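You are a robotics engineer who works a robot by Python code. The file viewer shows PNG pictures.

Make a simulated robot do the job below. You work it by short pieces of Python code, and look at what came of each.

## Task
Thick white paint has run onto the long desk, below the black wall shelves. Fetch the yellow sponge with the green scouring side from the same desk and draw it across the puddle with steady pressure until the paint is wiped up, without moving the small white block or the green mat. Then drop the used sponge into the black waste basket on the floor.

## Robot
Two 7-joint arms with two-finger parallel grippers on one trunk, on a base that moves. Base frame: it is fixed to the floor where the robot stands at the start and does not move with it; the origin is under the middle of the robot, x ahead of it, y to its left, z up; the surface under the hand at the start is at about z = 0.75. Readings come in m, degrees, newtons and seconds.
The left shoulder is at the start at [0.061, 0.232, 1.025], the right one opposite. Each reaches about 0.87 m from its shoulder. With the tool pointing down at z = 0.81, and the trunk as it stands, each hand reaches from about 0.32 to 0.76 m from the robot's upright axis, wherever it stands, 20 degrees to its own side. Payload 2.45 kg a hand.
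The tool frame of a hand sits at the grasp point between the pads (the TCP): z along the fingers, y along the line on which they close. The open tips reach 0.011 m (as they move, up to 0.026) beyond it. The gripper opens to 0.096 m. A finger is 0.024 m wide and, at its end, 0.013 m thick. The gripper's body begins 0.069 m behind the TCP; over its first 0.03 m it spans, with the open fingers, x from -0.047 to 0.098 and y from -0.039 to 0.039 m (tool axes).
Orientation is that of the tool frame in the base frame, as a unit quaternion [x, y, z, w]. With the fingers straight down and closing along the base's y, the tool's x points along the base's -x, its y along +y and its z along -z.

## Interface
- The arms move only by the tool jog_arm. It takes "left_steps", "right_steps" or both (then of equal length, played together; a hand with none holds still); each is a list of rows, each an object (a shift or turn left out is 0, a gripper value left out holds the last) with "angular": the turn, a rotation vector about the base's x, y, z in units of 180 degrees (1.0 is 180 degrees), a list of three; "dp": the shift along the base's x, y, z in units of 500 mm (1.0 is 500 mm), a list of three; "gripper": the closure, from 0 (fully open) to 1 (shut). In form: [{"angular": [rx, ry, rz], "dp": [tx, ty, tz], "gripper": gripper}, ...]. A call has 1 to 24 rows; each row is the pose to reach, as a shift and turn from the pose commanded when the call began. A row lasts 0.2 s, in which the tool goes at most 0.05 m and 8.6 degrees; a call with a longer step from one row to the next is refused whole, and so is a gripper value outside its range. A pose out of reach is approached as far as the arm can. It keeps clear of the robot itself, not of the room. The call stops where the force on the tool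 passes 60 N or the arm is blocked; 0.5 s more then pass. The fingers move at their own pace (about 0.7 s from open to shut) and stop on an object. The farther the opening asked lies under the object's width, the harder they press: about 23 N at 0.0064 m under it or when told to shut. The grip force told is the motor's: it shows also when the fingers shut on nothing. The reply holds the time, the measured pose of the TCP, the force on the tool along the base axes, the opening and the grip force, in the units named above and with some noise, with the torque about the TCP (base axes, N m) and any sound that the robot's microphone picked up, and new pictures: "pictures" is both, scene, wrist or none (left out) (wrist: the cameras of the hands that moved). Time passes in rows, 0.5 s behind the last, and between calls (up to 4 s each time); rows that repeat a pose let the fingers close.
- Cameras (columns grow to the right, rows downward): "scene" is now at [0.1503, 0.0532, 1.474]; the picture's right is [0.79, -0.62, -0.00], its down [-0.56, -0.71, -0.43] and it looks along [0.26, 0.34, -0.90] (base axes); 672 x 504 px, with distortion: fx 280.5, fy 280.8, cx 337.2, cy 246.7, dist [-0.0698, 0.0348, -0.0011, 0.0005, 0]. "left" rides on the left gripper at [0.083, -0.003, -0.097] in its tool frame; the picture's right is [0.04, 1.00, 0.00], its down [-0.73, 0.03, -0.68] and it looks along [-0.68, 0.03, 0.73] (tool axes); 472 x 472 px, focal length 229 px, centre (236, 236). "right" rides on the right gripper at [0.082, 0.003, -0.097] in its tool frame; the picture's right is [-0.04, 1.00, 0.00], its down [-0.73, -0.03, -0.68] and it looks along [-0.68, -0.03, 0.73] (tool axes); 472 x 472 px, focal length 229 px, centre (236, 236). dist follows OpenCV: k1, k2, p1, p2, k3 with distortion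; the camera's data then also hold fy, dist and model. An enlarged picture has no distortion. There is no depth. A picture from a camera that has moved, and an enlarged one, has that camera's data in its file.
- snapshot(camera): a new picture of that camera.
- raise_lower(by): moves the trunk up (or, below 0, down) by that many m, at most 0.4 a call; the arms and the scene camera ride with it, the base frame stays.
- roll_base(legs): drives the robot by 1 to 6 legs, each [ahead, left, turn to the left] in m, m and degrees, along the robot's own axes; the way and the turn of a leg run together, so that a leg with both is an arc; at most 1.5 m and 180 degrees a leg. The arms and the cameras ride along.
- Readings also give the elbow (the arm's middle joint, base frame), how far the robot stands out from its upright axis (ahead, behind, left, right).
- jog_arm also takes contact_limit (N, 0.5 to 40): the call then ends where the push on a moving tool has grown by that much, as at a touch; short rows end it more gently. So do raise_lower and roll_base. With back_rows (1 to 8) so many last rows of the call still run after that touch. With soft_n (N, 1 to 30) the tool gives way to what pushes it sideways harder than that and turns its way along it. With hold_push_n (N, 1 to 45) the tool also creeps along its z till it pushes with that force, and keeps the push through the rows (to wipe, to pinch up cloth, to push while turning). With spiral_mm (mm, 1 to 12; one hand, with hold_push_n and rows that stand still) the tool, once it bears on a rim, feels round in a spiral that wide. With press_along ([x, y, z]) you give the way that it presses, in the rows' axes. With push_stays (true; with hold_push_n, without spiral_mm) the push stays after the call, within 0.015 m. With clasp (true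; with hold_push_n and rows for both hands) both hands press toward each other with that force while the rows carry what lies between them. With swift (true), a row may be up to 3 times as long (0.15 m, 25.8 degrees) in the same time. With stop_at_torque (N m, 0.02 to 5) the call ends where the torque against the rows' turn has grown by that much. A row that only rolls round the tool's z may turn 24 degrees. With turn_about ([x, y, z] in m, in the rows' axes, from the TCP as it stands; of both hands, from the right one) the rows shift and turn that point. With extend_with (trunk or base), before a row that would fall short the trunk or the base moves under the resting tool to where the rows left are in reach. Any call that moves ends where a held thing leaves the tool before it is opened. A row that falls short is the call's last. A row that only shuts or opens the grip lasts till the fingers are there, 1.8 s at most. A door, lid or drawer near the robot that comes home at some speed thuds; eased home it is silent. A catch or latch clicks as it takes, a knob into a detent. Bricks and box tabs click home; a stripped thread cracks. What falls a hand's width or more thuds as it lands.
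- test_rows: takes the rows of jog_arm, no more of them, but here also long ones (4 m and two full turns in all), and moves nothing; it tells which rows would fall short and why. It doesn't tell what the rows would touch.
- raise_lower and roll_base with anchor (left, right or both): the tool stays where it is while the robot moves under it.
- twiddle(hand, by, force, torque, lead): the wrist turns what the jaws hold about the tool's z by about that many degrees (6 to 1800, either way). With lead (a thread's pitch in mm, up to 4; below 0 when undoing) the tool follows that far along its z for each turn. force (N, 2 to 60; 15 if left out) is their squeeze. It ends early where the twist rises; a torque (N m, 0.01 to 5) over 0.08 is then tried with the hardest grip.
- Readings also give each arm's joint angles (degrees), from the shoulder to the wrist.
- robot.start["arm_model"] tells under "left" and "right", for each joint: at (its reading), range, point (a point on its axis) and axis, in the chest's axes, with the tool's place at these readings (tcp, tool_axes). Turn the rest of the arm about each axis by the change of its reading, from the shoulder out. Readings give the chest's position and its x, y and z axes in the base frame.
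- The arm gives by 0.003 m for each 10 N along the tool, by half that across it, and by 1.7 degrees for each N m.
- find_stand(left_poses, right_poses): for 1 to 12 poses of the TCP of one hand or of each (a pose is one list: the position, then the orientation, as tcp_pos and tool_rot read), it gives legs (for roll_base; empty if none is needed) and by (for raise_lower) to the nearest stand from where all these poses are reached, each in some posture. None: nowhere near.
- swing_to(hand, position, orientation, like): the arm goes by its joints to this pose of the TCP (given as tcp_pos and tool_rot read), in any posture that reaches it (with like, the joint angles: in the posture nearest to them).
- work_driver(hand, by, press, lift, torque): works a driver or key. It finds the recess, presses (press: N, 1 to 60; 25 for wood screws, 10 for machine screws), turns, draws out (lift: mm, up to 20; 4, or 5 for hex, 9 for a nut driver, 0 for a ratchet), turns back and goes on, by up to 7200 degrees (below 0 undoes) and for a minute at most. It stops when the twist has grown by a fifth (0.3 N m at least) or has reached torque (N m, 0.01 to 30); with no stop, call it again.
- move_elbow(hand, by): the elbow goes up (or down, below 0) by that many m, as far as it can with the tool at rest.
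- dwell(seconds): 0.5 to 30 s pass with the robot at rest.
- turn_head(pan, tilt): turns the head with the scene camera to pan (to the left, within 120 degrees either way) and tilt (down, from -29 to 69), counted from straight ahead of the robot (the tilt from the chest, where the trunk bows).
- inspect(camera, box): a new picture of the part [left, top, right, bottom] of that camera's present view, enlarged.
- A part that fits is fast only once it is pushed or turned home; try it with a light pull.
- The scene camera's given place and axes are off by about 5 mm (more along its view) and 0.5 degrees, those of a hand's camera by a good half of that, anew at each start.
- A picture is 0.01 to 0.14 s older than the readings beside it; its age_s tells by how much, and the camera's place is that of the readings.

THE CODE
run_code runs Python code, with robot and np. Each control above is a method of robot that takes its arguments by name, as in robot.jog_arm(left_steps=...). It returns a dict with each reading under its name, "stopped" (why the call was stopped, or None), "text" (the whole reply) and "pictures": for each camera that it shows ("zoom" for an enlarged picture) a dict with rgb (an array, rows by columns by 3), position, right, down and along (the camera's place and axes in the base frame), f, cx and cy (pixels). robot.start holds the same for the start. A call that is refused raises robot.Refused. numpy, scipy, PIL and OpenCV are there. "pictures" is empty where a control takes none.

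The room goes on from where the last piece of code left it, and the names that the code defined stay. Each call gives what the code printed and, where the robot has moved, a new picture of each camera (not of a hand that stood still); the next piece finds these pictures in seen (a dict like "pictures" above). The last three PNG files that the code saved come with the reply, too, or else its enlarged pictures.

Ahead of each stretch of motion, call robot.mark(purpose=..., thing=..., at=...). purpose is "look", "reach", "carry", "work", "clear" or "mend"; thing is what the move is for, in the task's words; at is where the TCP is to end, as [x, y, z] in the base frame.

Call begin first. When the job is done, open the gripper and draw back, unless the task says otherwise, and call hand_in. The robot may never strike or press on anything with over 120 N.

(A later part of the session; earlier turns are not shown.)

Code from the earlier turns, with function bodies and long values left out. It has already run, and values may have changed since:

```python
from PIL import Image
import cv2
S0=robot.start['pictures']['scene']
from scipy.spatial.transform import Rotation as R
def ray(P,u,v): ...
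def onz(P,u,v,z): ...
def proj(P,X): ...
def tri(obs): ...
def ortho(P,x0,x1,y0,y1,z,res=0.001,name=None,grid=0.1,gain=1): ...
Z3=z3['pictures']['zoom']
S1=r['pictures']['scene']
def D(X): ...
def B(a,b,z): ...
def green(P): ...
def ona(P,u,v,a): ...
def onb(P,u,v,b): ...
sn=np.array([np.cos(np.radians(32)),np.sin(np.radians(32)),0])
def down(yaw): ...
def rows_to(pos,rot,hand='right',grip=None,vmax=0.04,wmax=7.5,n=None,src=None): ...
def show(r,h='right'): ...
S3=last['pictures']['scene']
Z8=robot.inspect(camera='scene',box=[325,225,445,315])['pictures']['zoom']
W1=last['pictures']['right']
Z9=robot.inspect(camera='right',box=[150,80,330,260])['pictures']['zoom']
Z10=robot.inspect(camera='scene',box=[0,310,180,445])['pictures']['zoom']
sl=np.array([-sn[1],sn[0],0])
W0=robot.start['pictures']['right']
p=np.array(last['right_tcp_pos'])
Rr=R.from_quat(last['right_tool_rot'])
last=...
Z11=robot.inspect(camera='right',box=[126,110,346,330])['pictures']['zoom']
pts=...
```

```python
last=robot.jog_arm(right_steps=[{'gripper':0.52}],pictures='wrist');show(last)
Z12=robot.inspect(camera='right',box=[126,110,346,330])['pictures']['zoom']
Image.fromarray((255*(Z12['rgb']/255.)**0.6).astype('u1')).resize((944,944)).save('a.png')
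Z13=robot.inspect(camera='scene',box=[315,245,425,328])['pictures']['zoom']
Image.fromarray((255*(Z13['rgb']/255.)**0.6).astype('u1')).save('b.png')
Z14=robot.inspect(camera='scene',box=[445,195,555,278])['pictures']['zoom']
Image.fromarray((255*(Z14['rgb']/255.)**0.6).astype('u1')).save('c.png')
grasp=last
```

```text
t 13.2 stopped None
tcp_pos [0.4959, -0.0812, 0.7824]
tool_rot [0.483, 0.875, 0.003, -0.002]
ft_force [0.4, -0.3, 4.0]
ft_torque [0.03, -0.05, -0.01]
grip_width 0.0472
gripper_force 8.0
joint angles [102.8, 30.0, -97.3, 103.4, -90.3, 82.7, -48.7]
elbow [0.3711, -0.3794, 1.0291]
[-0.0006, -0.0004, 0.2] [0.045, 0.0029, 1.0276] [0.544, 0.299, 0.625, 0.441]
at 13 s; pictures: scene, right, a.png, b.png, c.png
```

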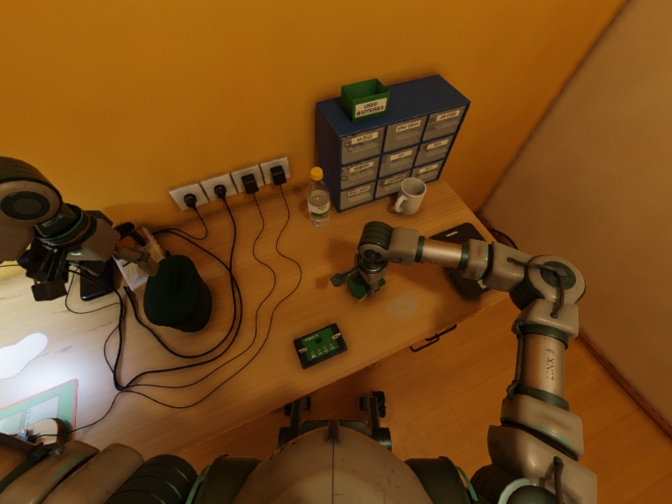

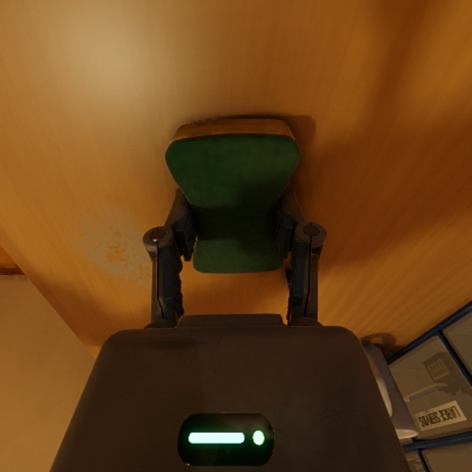

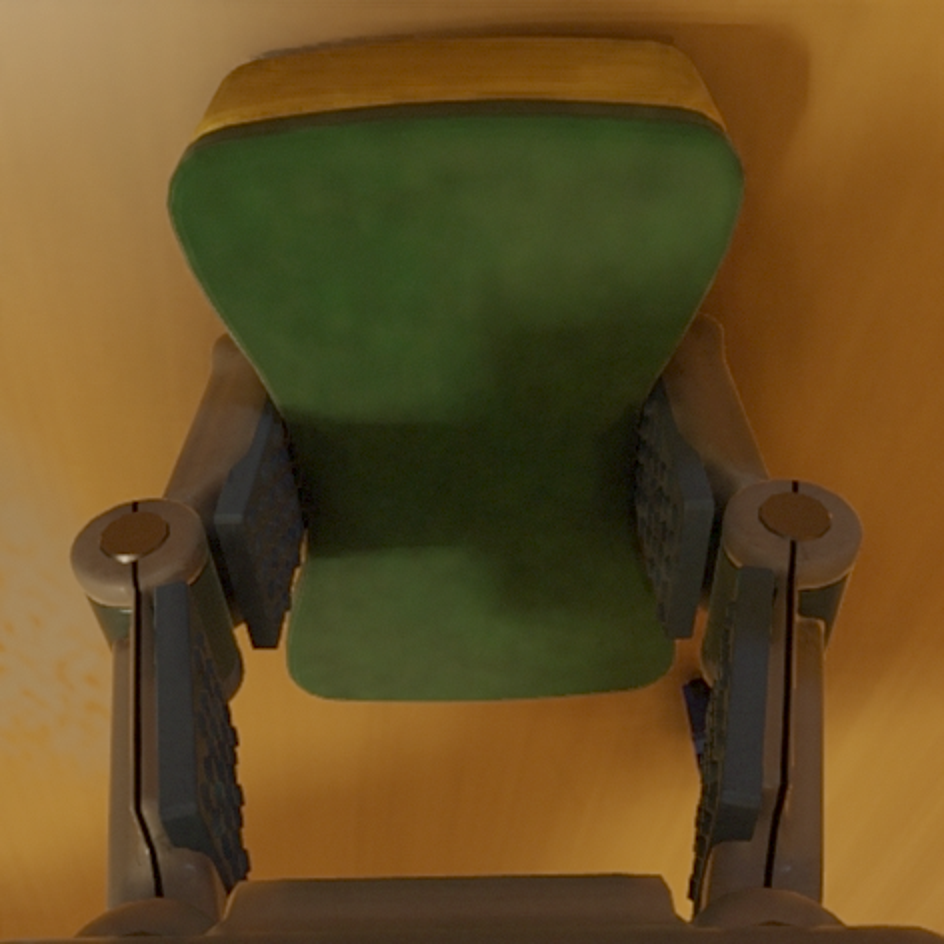

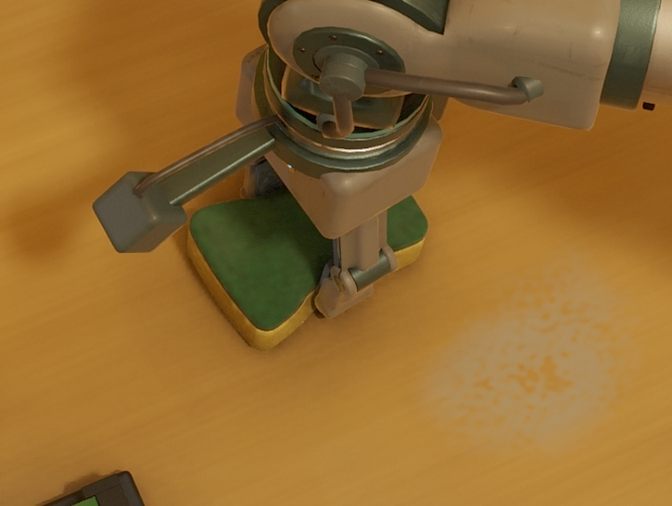

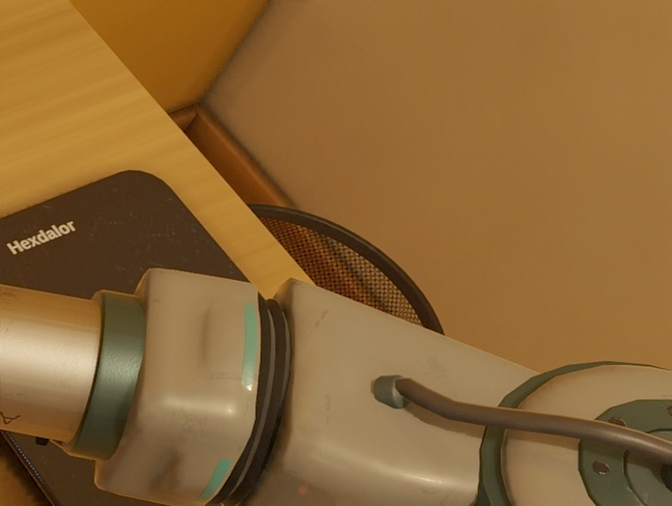

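```python
robot.mark(purpose='carry',thing='yellow sponge',at=[0.47,-0.10,0.95])
last=robot.jog_arm(right_steps=rows_to([0.47,-0.10,0.95],down(-57.7),grip=0.61,n=8),pictures='both');show(last)
Z15=robot.inspect(camera='right',box=[126,110,346,330])['pictures']['zoom']
Image.fromarray((255*(Z15['rgb']/255.)**0.6).astype('u1')).save('a.png')
u,v=proj(last['pictures']['scene'],last['right_tcp_pos'])[0]
Z16=robot.inspect(camera='scene',box=[int(u-55),int(v-41),int(u+55),int(v+41)])['pictures']['zoom']
Image.fromarray((255*(Z16['rgb']/255.)**0.6).astype('u1')).save('b.png')
X,e=tri([(S0,352,183),(S3,173,274)]);print('green thing top',D(X),e)
```

```text
t 15.1 stopped None
tcp_pos [0.4707, -0.1008, 0.9488]
tool_rot [0.484, 0.875, -0.003, -0.004]
ft_force [-0.2, -0.6, -0.7]
ft_torque [0.03, 0.05, 0.0]
grip_width 0.0395
gripper_force 8.3
joint angles [117.3, 33.3, -87.3, 105.8, -73.7, 97.3, -48.3]
elbow [0.349, -0.3992, 1.1127]
[-0.0006, -0.0004, 0.2] [0.045, 0.0027, 1.0276] [0.52, 0.299, 0.624, 0.456]
green thing top [0.5913 0.1778 0.8794] [np.float64(0.004508985753081232), np.float64(0.004508985753081404)]
at 15 s; pictures: scene, right, a.png, b.png
```

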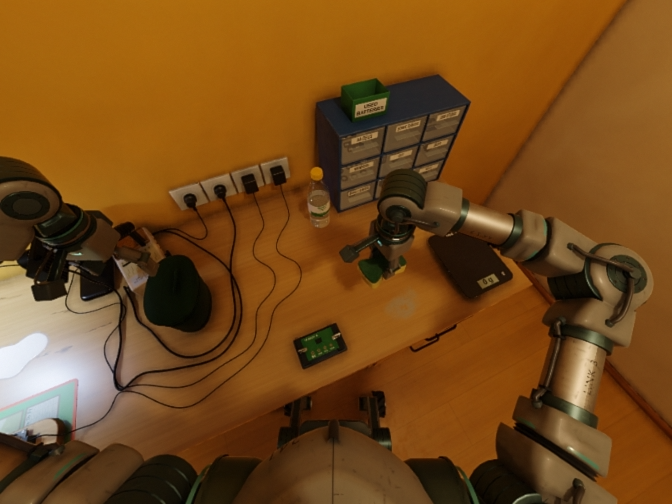

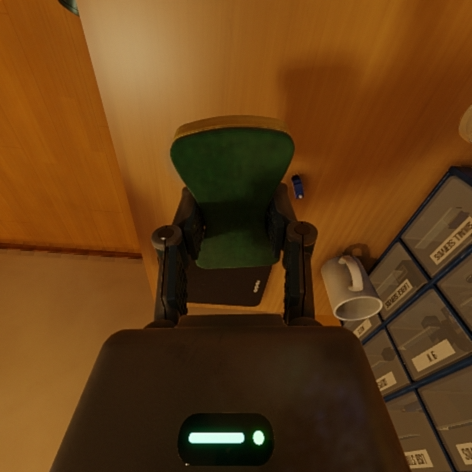

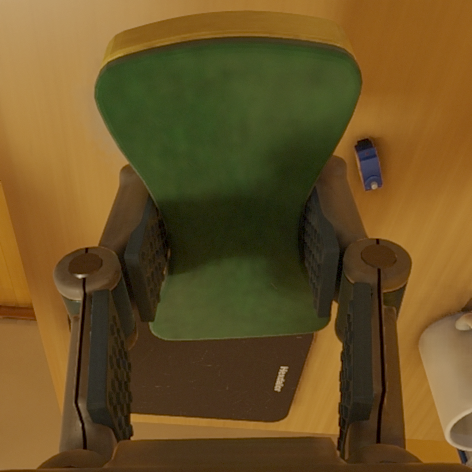

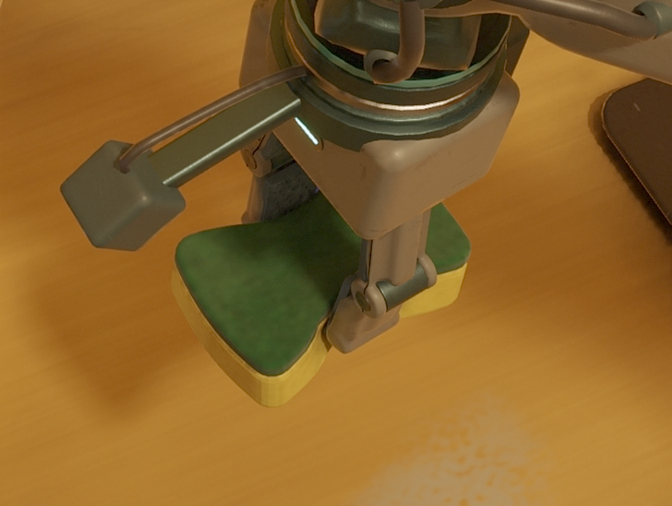

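```python
def leg_to(p0,p1):
    th=np.radians(p1[2]-p0[2]);h=np.radians(p0[2])
    d=np.array([[np.cos(h),np.sin(h)],[-np.sin(h),np.cos(h)]])@(np.array(p1[:2])-np.array(p0[:2]))
    if abs(th)>1e-4:
        V=np.array([[np.sin(th),-(1-np.cos(th))],[1-np.cos(th),np.sin(th)]])/th;d=np.linalg.solve(V,d)
    return [float(d[0]),float(d[1]),float(np.degrees(th))]
p0=last['robot x, y, heading'];p1=[*B(-0.04,0.22,0)[:2],23.4];p2=[*B(-0.04,0.70,0)[:2],23.4]
legs=[leg_to(p0,p1),leg_to(p1,p2)];print(legs)
robot.mark(purpose='carry',thing='yellow sponge',at=list(map(float,B(0.43,0.60,0.95))))
last=robot.roll_base(legs=legs);show(last);S4=last['pictures']['scene']
u,v=proj(S4,B(0.62,0.66,0.75))[0]
Z17=robot.inspect(camera='scene',box=[int(u-100),int(v-75),int(u+100),int(v+75)])['pictures']['zoom']
Image.fromarray(Z17['rgb']).save('b.png')
```

```text
[[-0.0833190670167438, 0.20915823746928436, 23.2], [-4.130496707410644e-18, 0.4799999999999999, 0.0]]
t 17.8 stopped stopped in leg 1: the robot was blocked (the scanner: something stands in the base's way); the commanded pose is now the measured one
tcp_pos [0.468, -0.0812, 0.947]
tool_rot [0.475, 0.88, -0.003, -0.003]
ft_force [-0.5, -0.3, -0.2]
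ft_torque [0.01, -0.01, 0.0]
grip_width 0.0395
gripper_force 8.3
joint angles [117.2, 33.3, -87.3, 105.8, -73.8, 97.2, -48.3]
elbow [0.3546, -0.3771, 1.1079]
[-0.0039, 0.011, 0.7] [0.0411, 0.0135, 1.0261] [0.52, 0.3, 0.624, 0.456]
Traceback (most recent call last):
  File "code14", line 13, in <module>
    Z17=robot.inspect(camera='scene',box=[int(u-100),int(v-75),int(u+100),int(v+75)])['pictures']['zoom']
        ~~~~~~~~~~~~~^^^^^^^^^^^^^^^^^^^^^^^^^^^^^^^^^^^^^^^^^^^^^^^^^^^^^^^^^^^^^^^^
Refused: -89 is not a number from 0 to 672
at 18 s; pictures: scene, right, left
```

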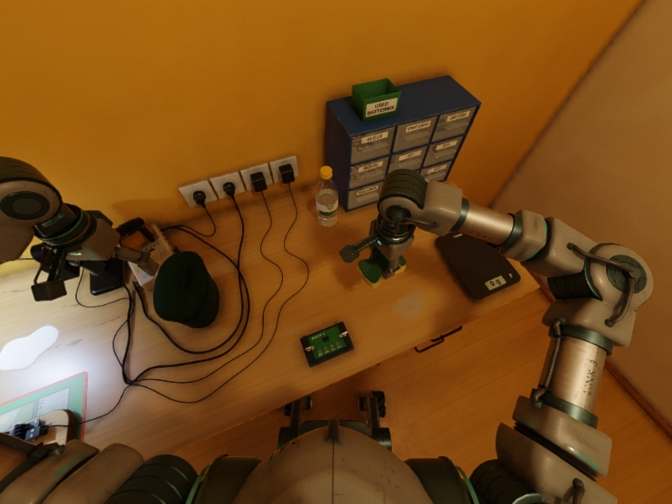

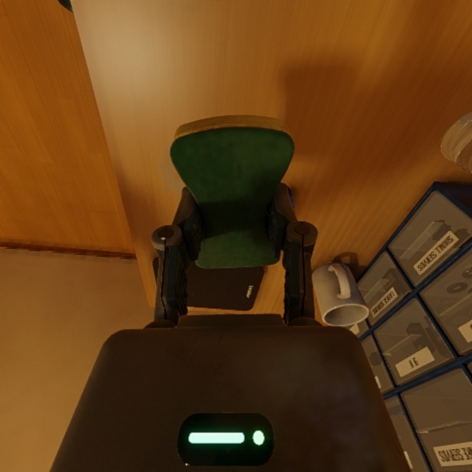

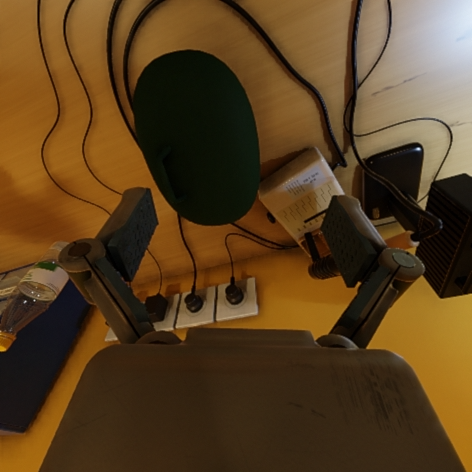

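```python
print(last['text'])
rr=robot.inspect(camera='scene',box=[200,360,400,504]);Z17=rr['pictures']['zoom'];print(rr['text'])
def g(im,k=0.6): return (255*(im/255.)**k).astype('u1')
Image.fromarray(g(Z17['rgb'])).save('a.png')
Image.fromarray(g(S0['rgb'][130:504,0:450])).resize((1125,935),Image.BICUBIC).save('b.png')
Image.fromarray(g(S1['rgb'][150:504,150:480])).resize((990,1062),Image.BICUBIC).save('c.png')
```

```text
t: 17.8
left_tcp_pos: [0.4018, 0.4207, 1.0184]
left_tool_rot: [-0.01, 1.0, -0.001, 0.0]
left_ft_force: [0.3, -0.2, -0.2]
left_ft_torque: [0.01, -0.01, 0.02]
left_grip_width: 0.096
left_gripper_force: 0.1
left_joint angles: [129.0, 74.1, -86.7, 108.3, 107.8, -115.5, 38.6]
left_elbow: [0.1544, 0.5681, 1.0823]
right_tcp_pos: [0.468, -0.0812, 0.947]
right_tool_rot: [0.475, 0.88, -0.003, -0.003]
right_ft_force: [-0.5, -0.3, -0.2]
right_ft_torque: [0.01, -0.01, 0.0]
right_grip_width: 0.0395
right_gripper_force: 8.3
right_joint angles: [117.2, 33.3, -87.3, 105.8, -73.8, 97.2, -48.3]
right_elbow: [0.3546, -0.3771, 1.1079]
trunk travel left (down, up): [-0.195, 0.372]
robot x, y, heading: [-0.0039, 0.011, 0.7]
stands out: [0.52, 0.3, 0.624, 0.456]
chest position: [0.0411, 0.0135, 1.0261]
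chest axes: [[0.9794, 0.019, -0.2012], [-0.0198, 0.9998, -0.0017], [0.2011, 0.0056, 0.9796]]
head pan, tilt: [0.1, 57.9]
stops so far: 1
stopped in leg 1: the robot was blocked (the scanner: something stands in the base's way); the commanded pose is now the measured one
3.24 times; it has an f, cx and cy of its own
at 18 s; pictures: a.png, b.png, c.png
```

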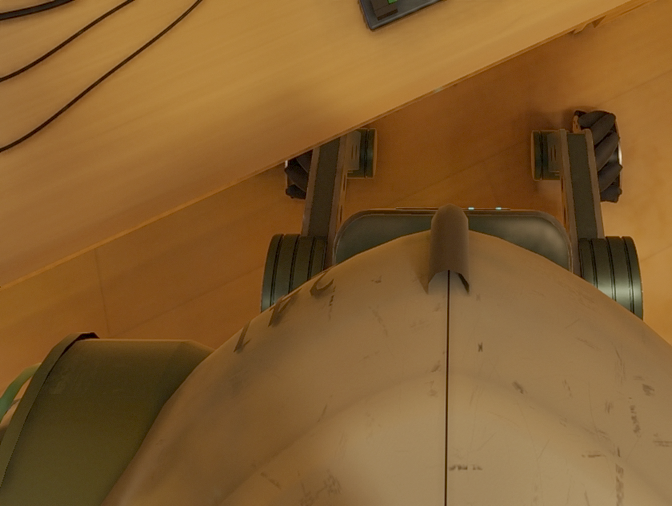

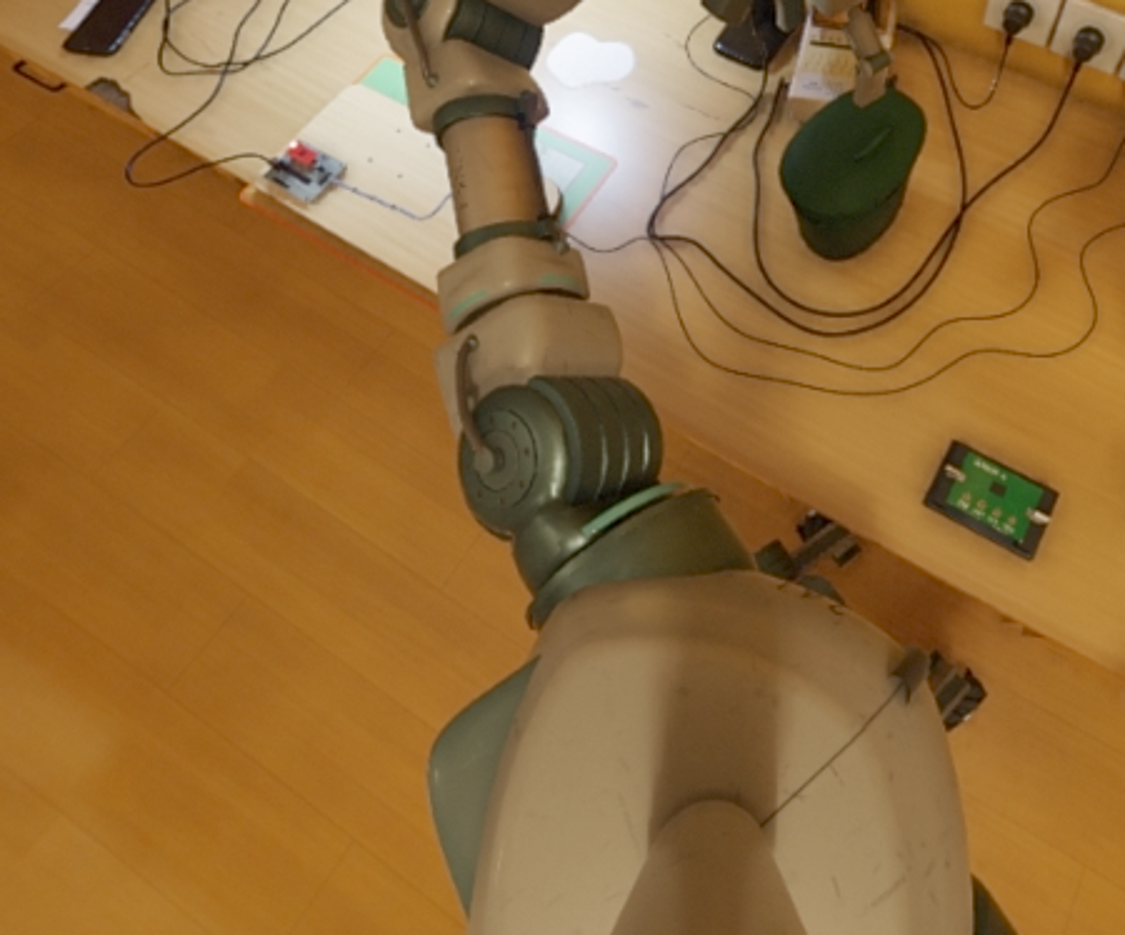

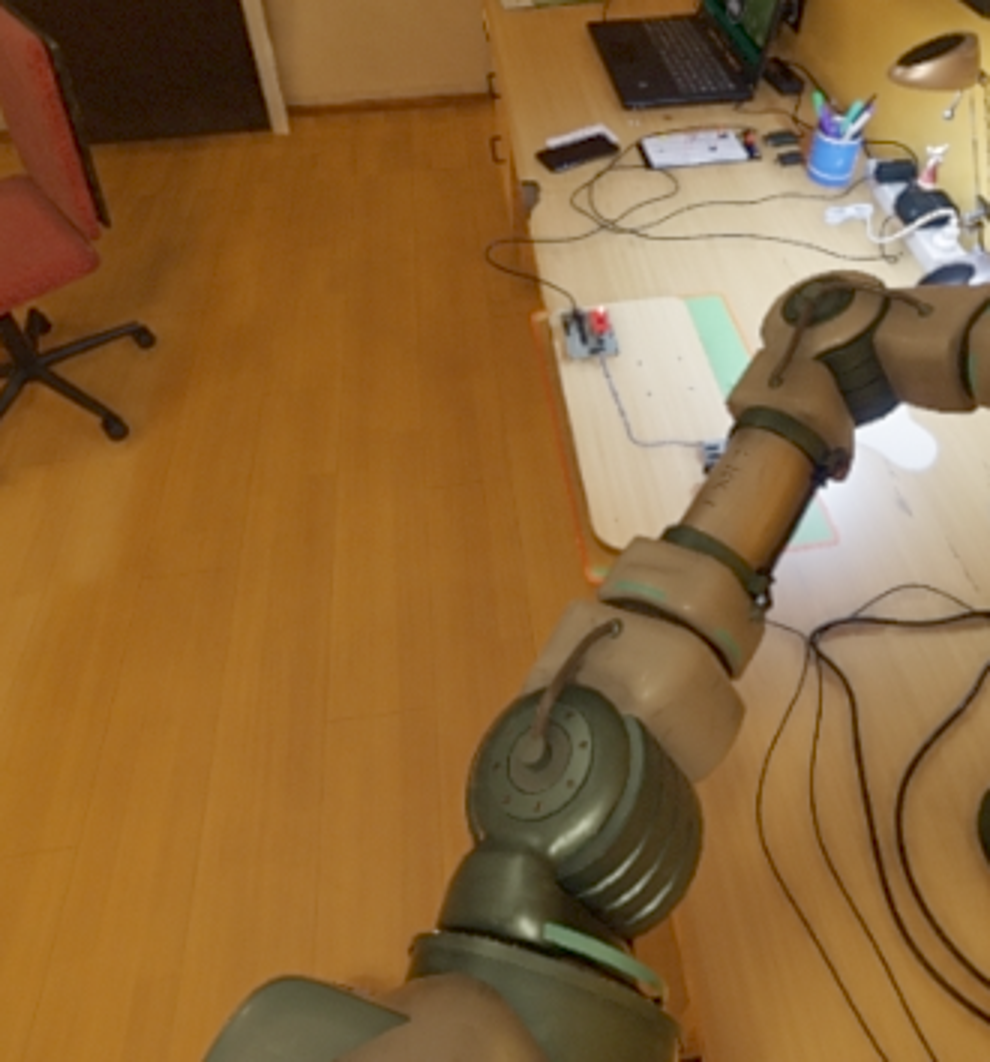

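```python
p0=last['robot x, y, heading'];p1=[*B(-0.125,0.0,0)[:2],23.4];p2=[*B(-0.115,0.52,0)[:2],23.4];p3=[*B(-0.05,0.70,0)[:2],23.4]
legs=[leg_to(p0,p1),leg_to(p1,p2),leg_to(p2,p3)];print(legs)
robot.mark(purpose='carry',thing='yellow sponge',at=list(map(float,B(0.42,0.60,0.95))))
last=robot.roll_base(legs=legs);show(last);S4=last['pictures']['scene']
def zoom_at(X,w=200,cam='scene',P=None,name=None,k=1):
    P=P or robot.snapshot(camera=cam)['pictures'][cam]
    H,Wd=P['rgb'].shape[:2];h=w*H/Wd
    u,v=proj(P,X)[0];u=np.clip(u,w/2,Wd-w/2);v=np.clip(v,h/2,H-h/2)
    Z=robot.inspect(camera=cam,box=[int(u-w/2),int(v-h/2),int(u+w/2),int(v+h/2)])['pictures']['zoom']
    if name: Image.fromarray(g(Z['rgb'],k)).save(name)
    return Z
Z17=zoom_at(B(0.62,0.66,0.75),name='b.png')
```

```text
[[-0.12183301994301451, -0.03640969736539511, 22.7], [0.009999999999999976, 0.52, 0.0], [0.06500000000000003, 0.1799999999999999, 0.0]]
t 23.8 stopped None
tcp_pos [0.1481, 0.7118, 0.9471]
tool_rot [0.295, 0.956, -0.004, -0.002]
ft_force [-0.3, 0.3, 0.3]
ft_torque [-0.02, 0.01, -0.03]
grip_width 0.0395
gripper_force 8.2
joint angles [117.2, 33.2, -87.3, 105.8, -73.8, 97.3, -48.2]
elbow [0.1603, 0.3949, 1.1066]
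[-0.321, 0.6195, 23.5] [-0.2827, 0.6364, 1.0268] [0.52, 0.311, 0.625, 0.455]
at 24 s; pictures: scene, right, left, b.png
```

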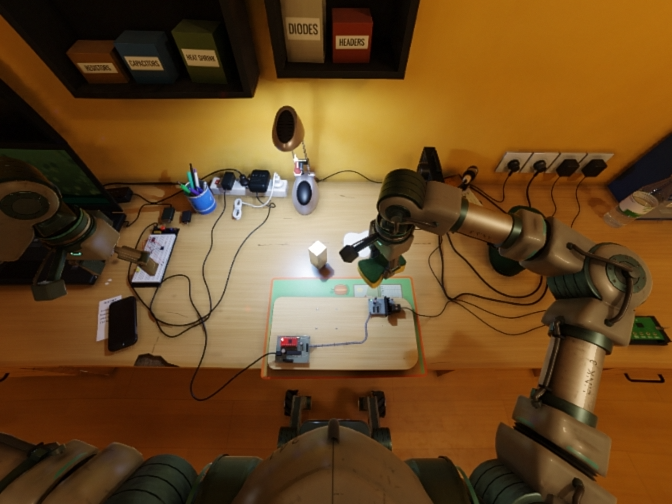

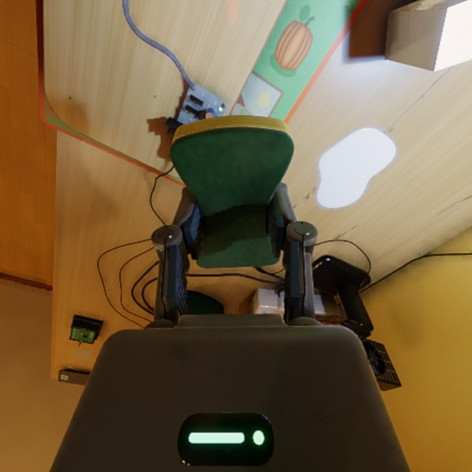

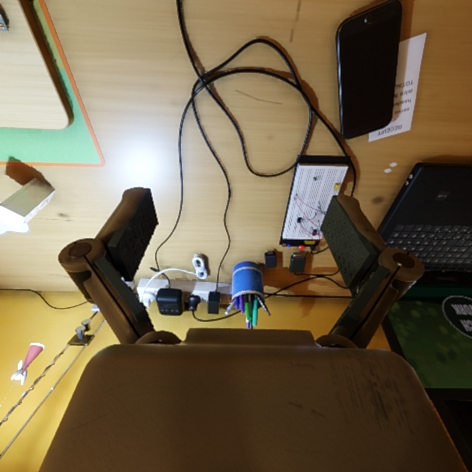

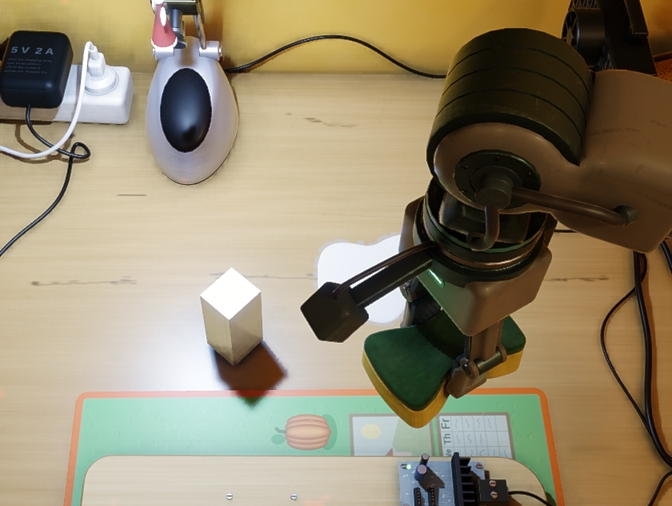

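```python
W3=seen['right'];L3=seen['left']
def toD(P):
    Q=dict(P)
    for k in ('position','right','down','along'): Q[k]=D(P[k])
    return Q
Z18=robot.inspect(camera='right',box=[242,0,472,230])['pictures']['zoom']
Image.fromarray(Z18['rgb']).resize((944,944)).save('a.png')
ortho(toD(Z18),0.42,0.82,0.40,0.86,0.749,0.0005,'o1.png',grid=0.05)
ortho(toD(Z17),0.42,0.82,0.40,0.86,0.749,0.0005,'o2.png',grid=0.05)
bb=[D(onz(Z17,*p,0.749)) for p in [(233,366),(263,341),(208,343)]];print(bb)
print('top',D(ona(Z17,228,319,bb[0][0])))
X,e=tri([(S4,287,128),(S1,461,170)]);print('lamp head',D(X),e)
X,e=tri([(S4,403,79),(S1,592,184)]);print('shelf back',D(X),e)
```

```text
[array([0.5036, 0.7531, 0.749 ]), array([0.5288, 0.7272, 0.749 ]), array([0.5265, 0.7763, 0.749 ])]
top [0.5036 0.7526 0.8319]
lamp head [0.6233 0.7999 1.131 ] [np.float64(0.003113584656707928), np.float64(0.0031135846567083244)]
shelf back [0.7998 0.5477 1.173 ] [np.float64(0.026489317358373874), np.float64(0.026489317358373565)]
at 24 s; pictures: a.png, o1.png, o2.png
```

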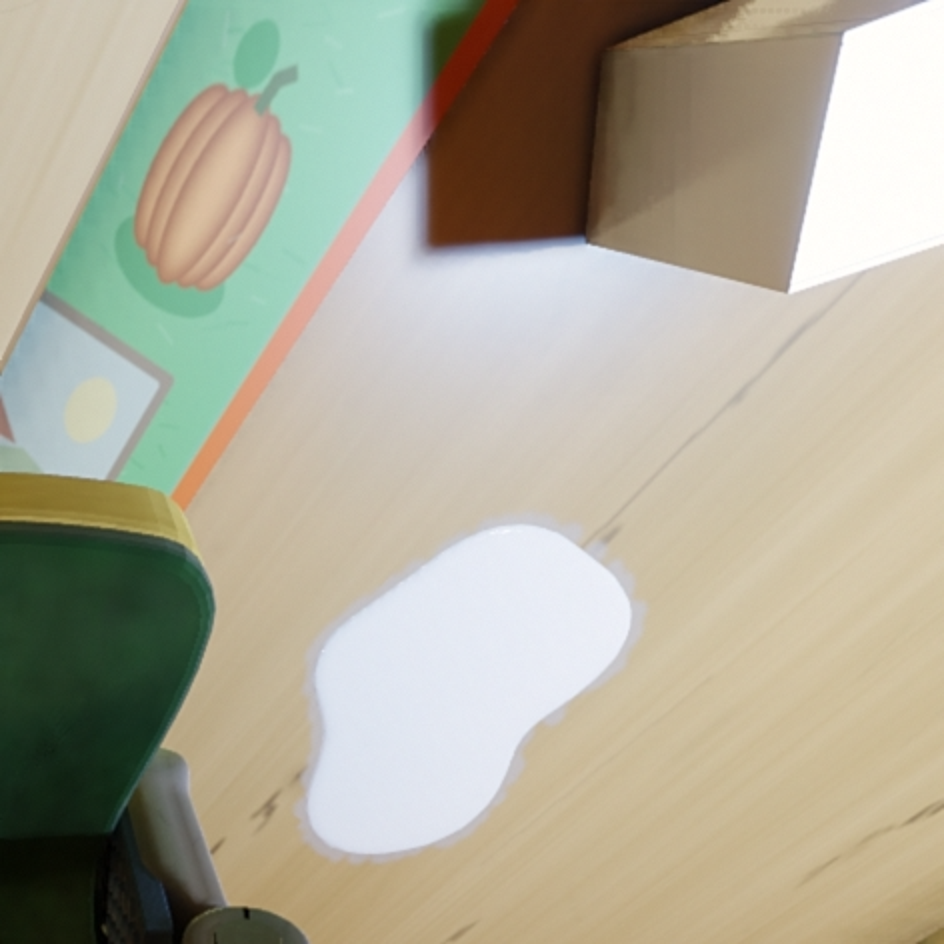

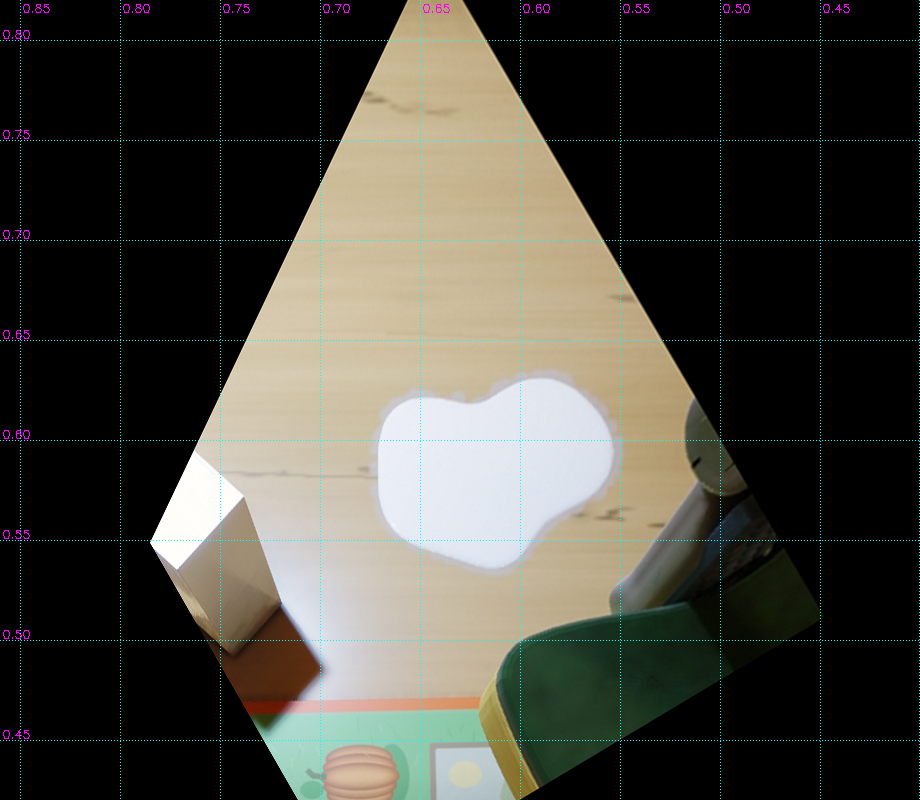

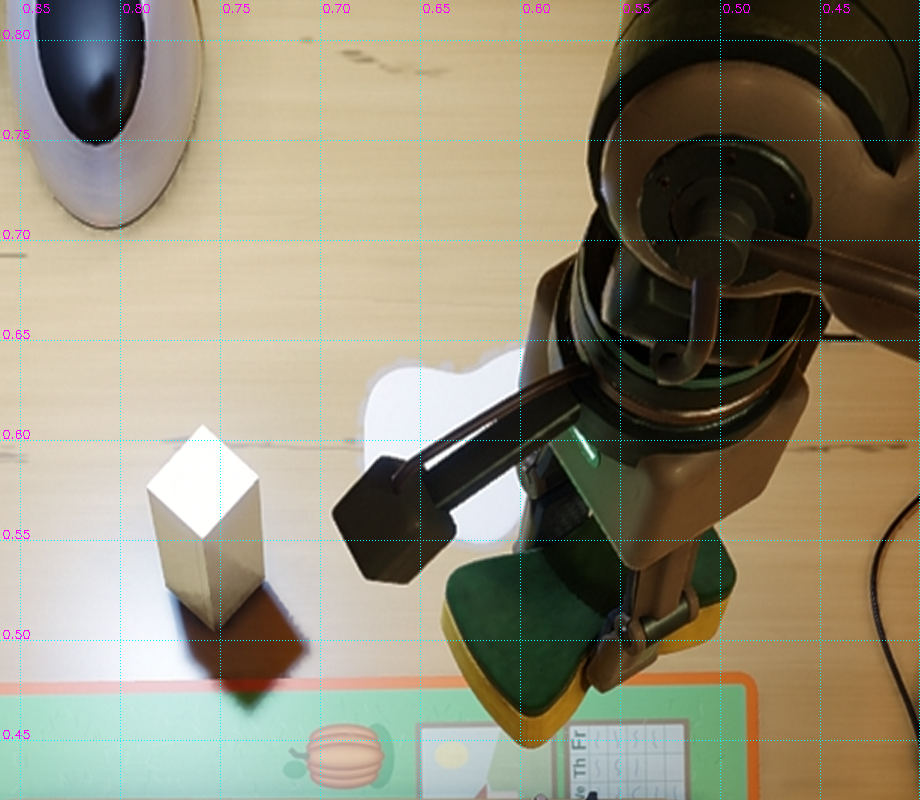

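```python
tgt=B(0.600,0.672,0.792)
rows=rows_to(tgt,down(23.4));print(len(rows));tt=robot.test_rows(right_steps=rows)['text'];print(tt)
for q in [(0.605,0.68,0.775),(0.605,0.52,0.775),(0.565,0.52,0.775)]:
    print(robot.test_rows(right_steps=rows_to(B(*q),down(23.4)))['text'])
if tt.startswith('every row is in reach'):
    robot.mark(purpose='carry',thing='yellow sponge',at=list(map(float,tgt)))
    last=robot.jog_arm(right_steps=rows,pictures='both');show(last);print(D(last['right_tcp_pos']))
    W4=last['pictures']['right']
    ortho(toD(W4),0.42,0.82,0.40,0.86,0.749,0.0005,'o1.png',grid=0.05)
    Z19=zoom_at(B(0.60,0.66,0.78),name='b.png')
```

```text
13
every row is in reach
every row is in reach
every row is in reach
every row is in reach
t 26.9 stopped None
tcp_pos [0.2836, 0.8552, 0.7899]
tool_rot [-0.203, 0.979, -0.002, -0.001]
ft_force [0.6, 0.4, -0.7]
ft_torque [-0.03, 0.01, 0.01]
grip_width 0.0395
gripper_force 8.3
joint angles [100.3, 4.9, -92.6, 50.7, -89.1, 87.1, -134.1]
elbow [0.1391, 0.5633, 1.0183]
[-0.321, 0.6195, 23.5] [-0.2817, 0.6361, 1.0264] [0.706, 0.311, 0.625, 0.3]
[0.5999 0.6722 0.7899]
at 27 s; pictures: scene, right, o1.png, b.png
```

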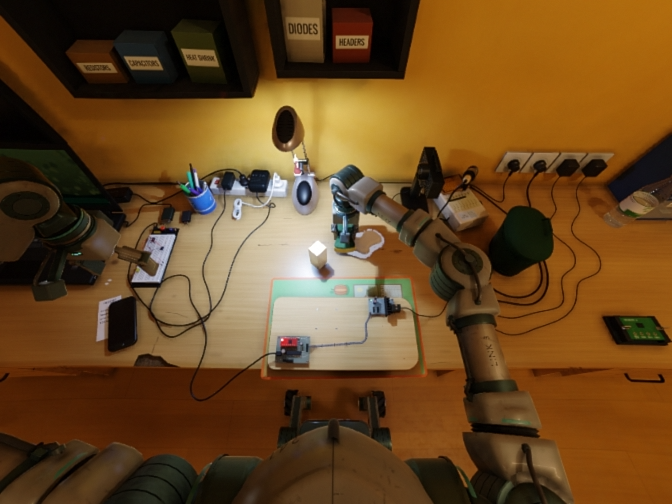

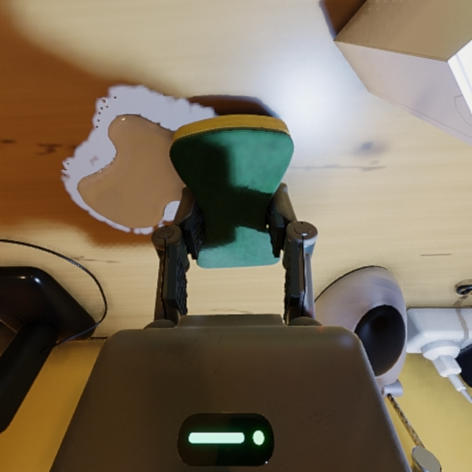

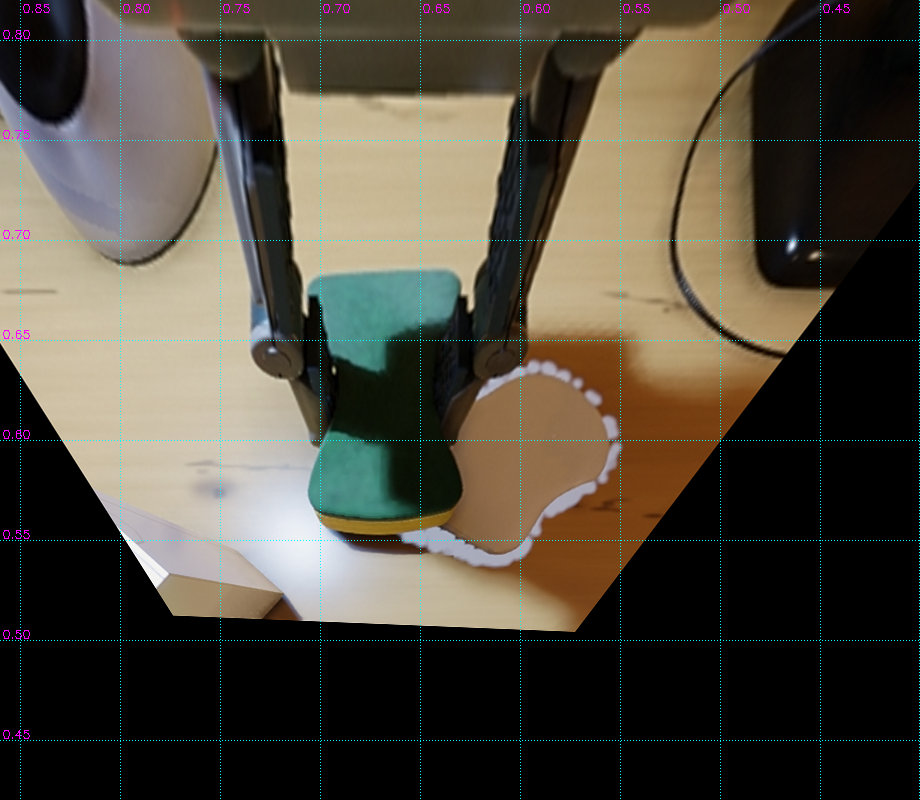

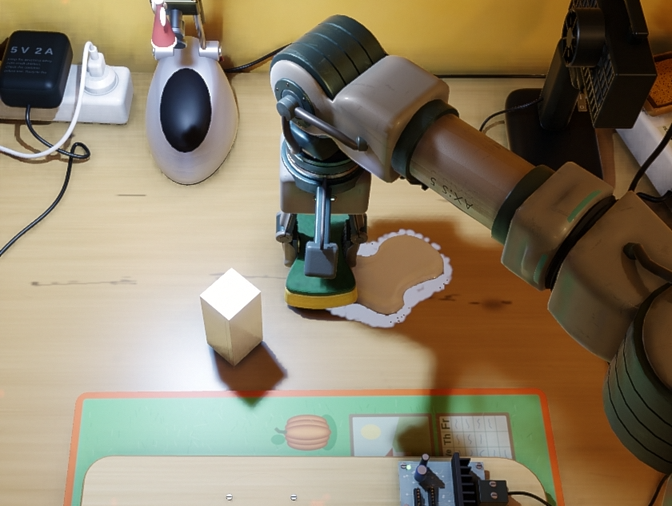

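```python
robot.mark(purpose='work',thing='white paint puddle',at=list(map(float,B(0.60,0.672,0.78))))
last=robot.jog_arm(right_steps=[{'dp':[0,0,0]}]*5,hold_push_n=6,pictures='wrist');show(last);print(D(last['right_tcp_pos']));print(last['text'][-400:])
Z19=zoom_at(B(0.60,0.64,0.77),w=112,name='b.png')
```

```text
t 28.6 stopped None
tcp_pos [0.2837, 0.8543, 0.7846]
tool_rot [-0.203, 0.979, 0.0, 0.0]
ft_force [0.7, 0.2, 3.5]
ft_torque [0.03, 0.02, 0.01]
grip_width 0.0401
gripper_force 8.9
joint angles [99.7, 4.8, -92.8, 50.5, -89.4, 86.5, -134.1]
elbow [0.1417, 0.5659, 1.0122]
[-0.321, 0.6195, 23.5] [-0.282, 0.636, 1.0265] [0.706, 0.311, 0.625, 0.299]
[0.5997 0.6714 0.7846]
w: [0.1417, 0.5659, 1.0122]
right joints allow a turn about the tool's z of: [300.0, -30.0]
trunk travel left (down, up): [-0.195, 0.372]
robot x, y, heading: [-0.321, 0.6195, 23.5]
stands out: [0.706, 0.311, 0.625, 0.299]
chest position: [-0.282, 0.636, 1.0265]
chest axes: [[0.8983, 0.3906, -0.2013], [-0.3993, 0.9168, -0.0026], [0.1836, 0.0827, 0.9795]]
head pan, tilt: [0.1, 57.9]
stops so far: 1
at 29 s; pictures: scene, right, b.png
```

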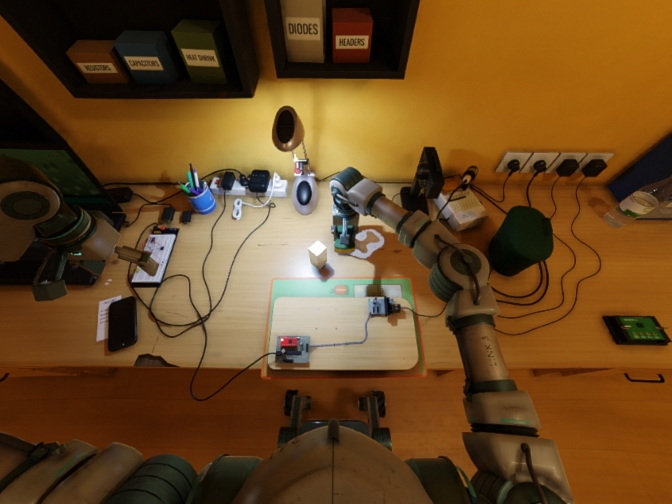

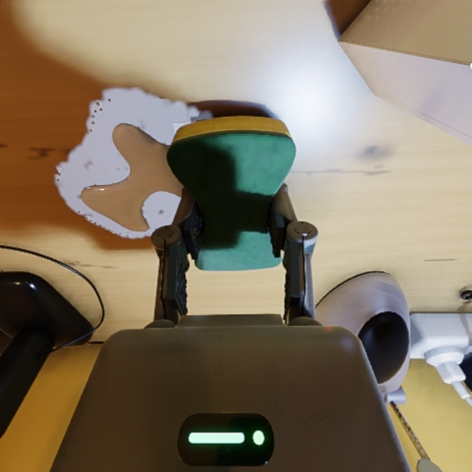

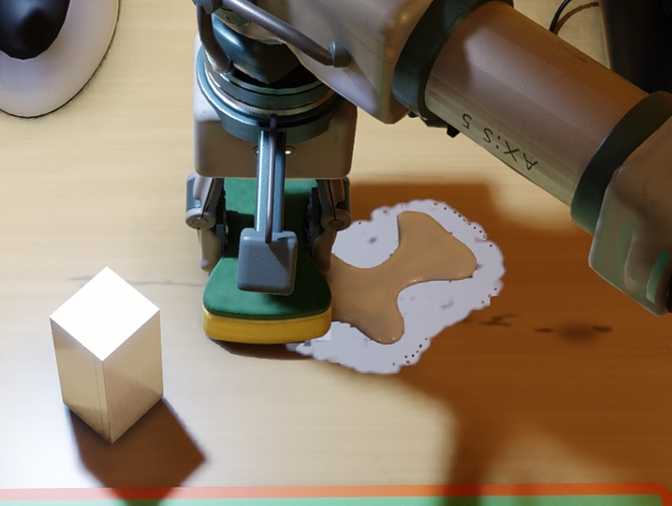

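```python
from scipy.interpolate import PchipInterpolator
def wipe_rows(wps,speed=0.045):
    p=D(last['right_tcp_pos'])[:2]
    P=np.vstack([p,np.array(wps)]);s=np.r_[0,np.cumsum(np.linalg.norm(np.diff(P,axis=0),axis=1))]
    f=PchipInterpolator(s,P);n=int(min(24,np.ceil(s[-1]/(speed*0.2))+1))
    w=np.ones(n);w[0]=w[-1]=0.5;ss=np.cumsum(w)/w.sum()*s[-1]
    return [{'dp':list(map(float,B(*(f(x)-p),0)/0.5))} for x in ss]
robot.mark(purpose='work',thing='white paint puddle',at=list(map(float,B(0.575,0.515,0.78))))
last=robot.jog_arm(right_steps=wipe_rows([(0.604,0.62),(0.604,0.565),(0.596,0.535),(0.575,0.515)]),hold_push_n=6,pictures='wrist');show(last);print(D(last['right_tcp_pos']))
W5=last['pictures']['right']
ortho(toD(W5),0.45,0.75,0.44,0.80,0.75,0.0004,'o1.png',grid=0.05)
Z19=zoom_at(B(0.60,0.62,0.77),w=124,name='b.png')
```

```text
t 33.3 stopped None
tcp_pos [0.3243, 0.702, 0.781]
tool_rot [-0.202, 0.979, 0.002, 0.001]
ft_force [1.0, 2.6, 5.6]
ft_torque [0.14, 0.01, -0.03]
grip_width 0.0401
gripper_force 9.9
joint angles [99.6, 30.0, -92.8, 73.5, -90.5, 85.5, -136.3]
elbow [0.1695, 0.4175, 1.0104]
[-0.321, 0.6195, 23.5] [-0.2829, 0.6361, 1.0273] [0.681, 0.311, 0.625, 0.446]
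[0.5764 0.5155 0.781 ]
at 34 s; pictures: scene, right, o1.png, b.png
```

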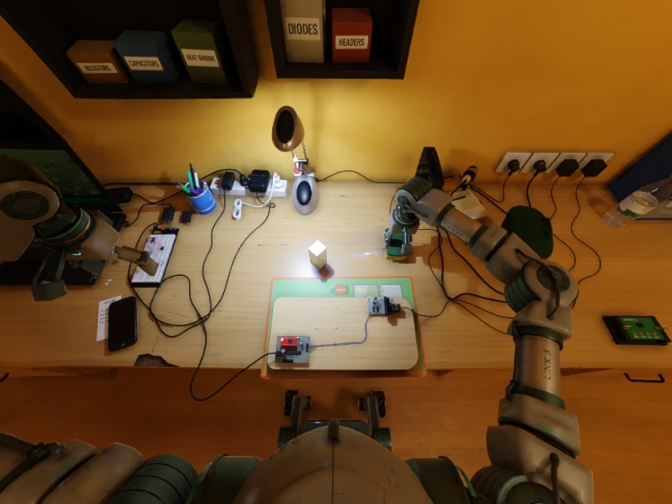

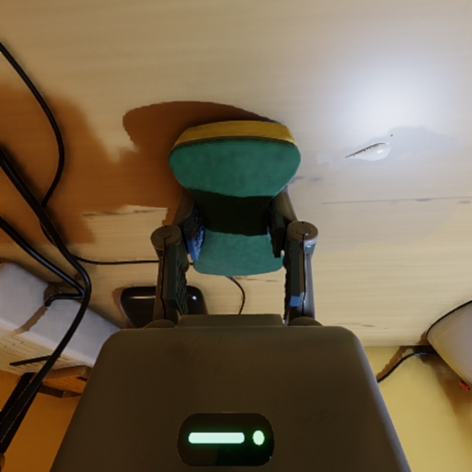

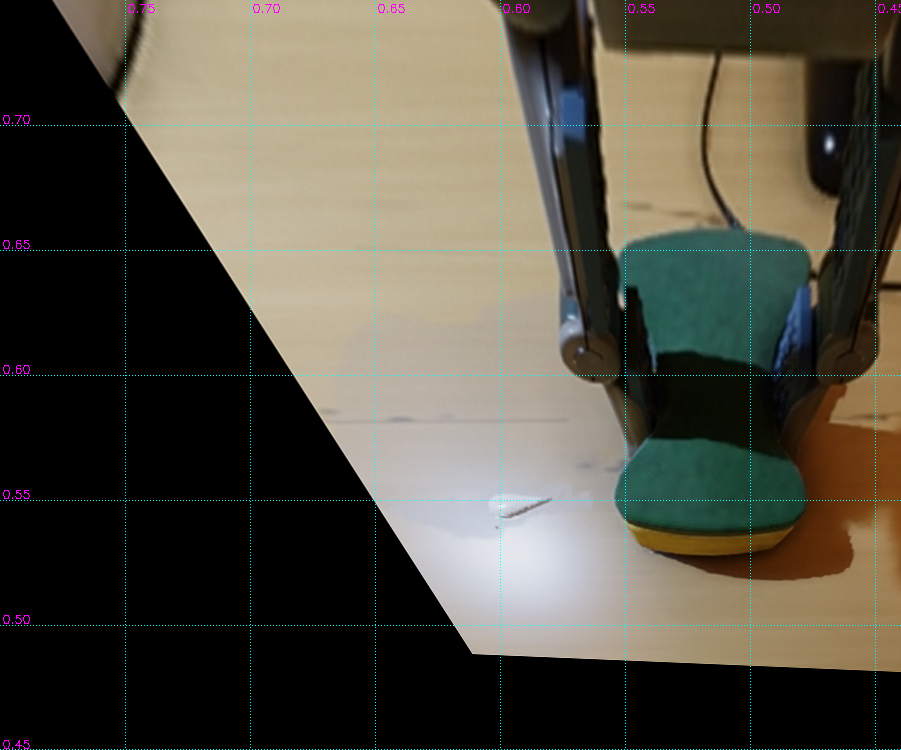

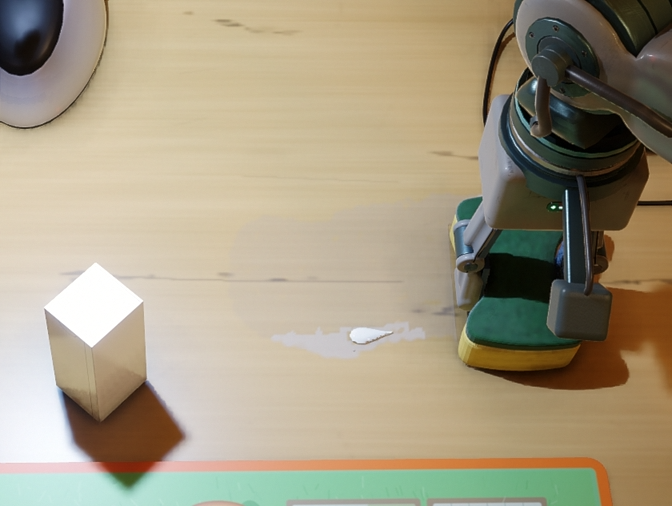

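```python
robot.mark(purpose='work',thing='white paint puddle',at=list(map(float,B(0.60,0.68,0.78))))
last=robot.jog_arm(right_steps=wipe_rows([(0.566,0.545),(0.564,0.60),(0.566,0.645),(0.578,0.668),(0.60,0.68)]),hold_push_n=6,pictures='wrist');show(last);print(D(last['right_tcp_pos']))
W6=last['pictures']['right']
ortho(toD(W6),0.45,0.75,0.44,0.80,0.75,0.0004,'o1.png',grid=0.05)
Z20=zoom_at(B(0.60,0.62,0.77),w=124,name='b.png')
```

```text
t 38.6 stopped None
tcp_pos [0.2788, 0.8607, 0.7805]
tool_rot [-0.202, 0.979, -0.002, -0.003]
ft_force [-1.7, -3.0, 5.6]
ft_torque [-0.07, 0.05, -0.04]
grip_width 0.0401
gripper_force 9.5
joint angles [98.9, 3.3, -91.9, 48.8, -90.5, 86.9, -134.2]
elbow [0.1354, 0.573, 1.0104]
[-0.3211, 0.6195, 23.5] [-0.2841, 0.6357, 1.0263] [0.705, 0.311, 0.625, 0.294]
[0.5977 0.6792 0.7805]
at 39 s; pictures: scene, right, o1.png, b.png
```

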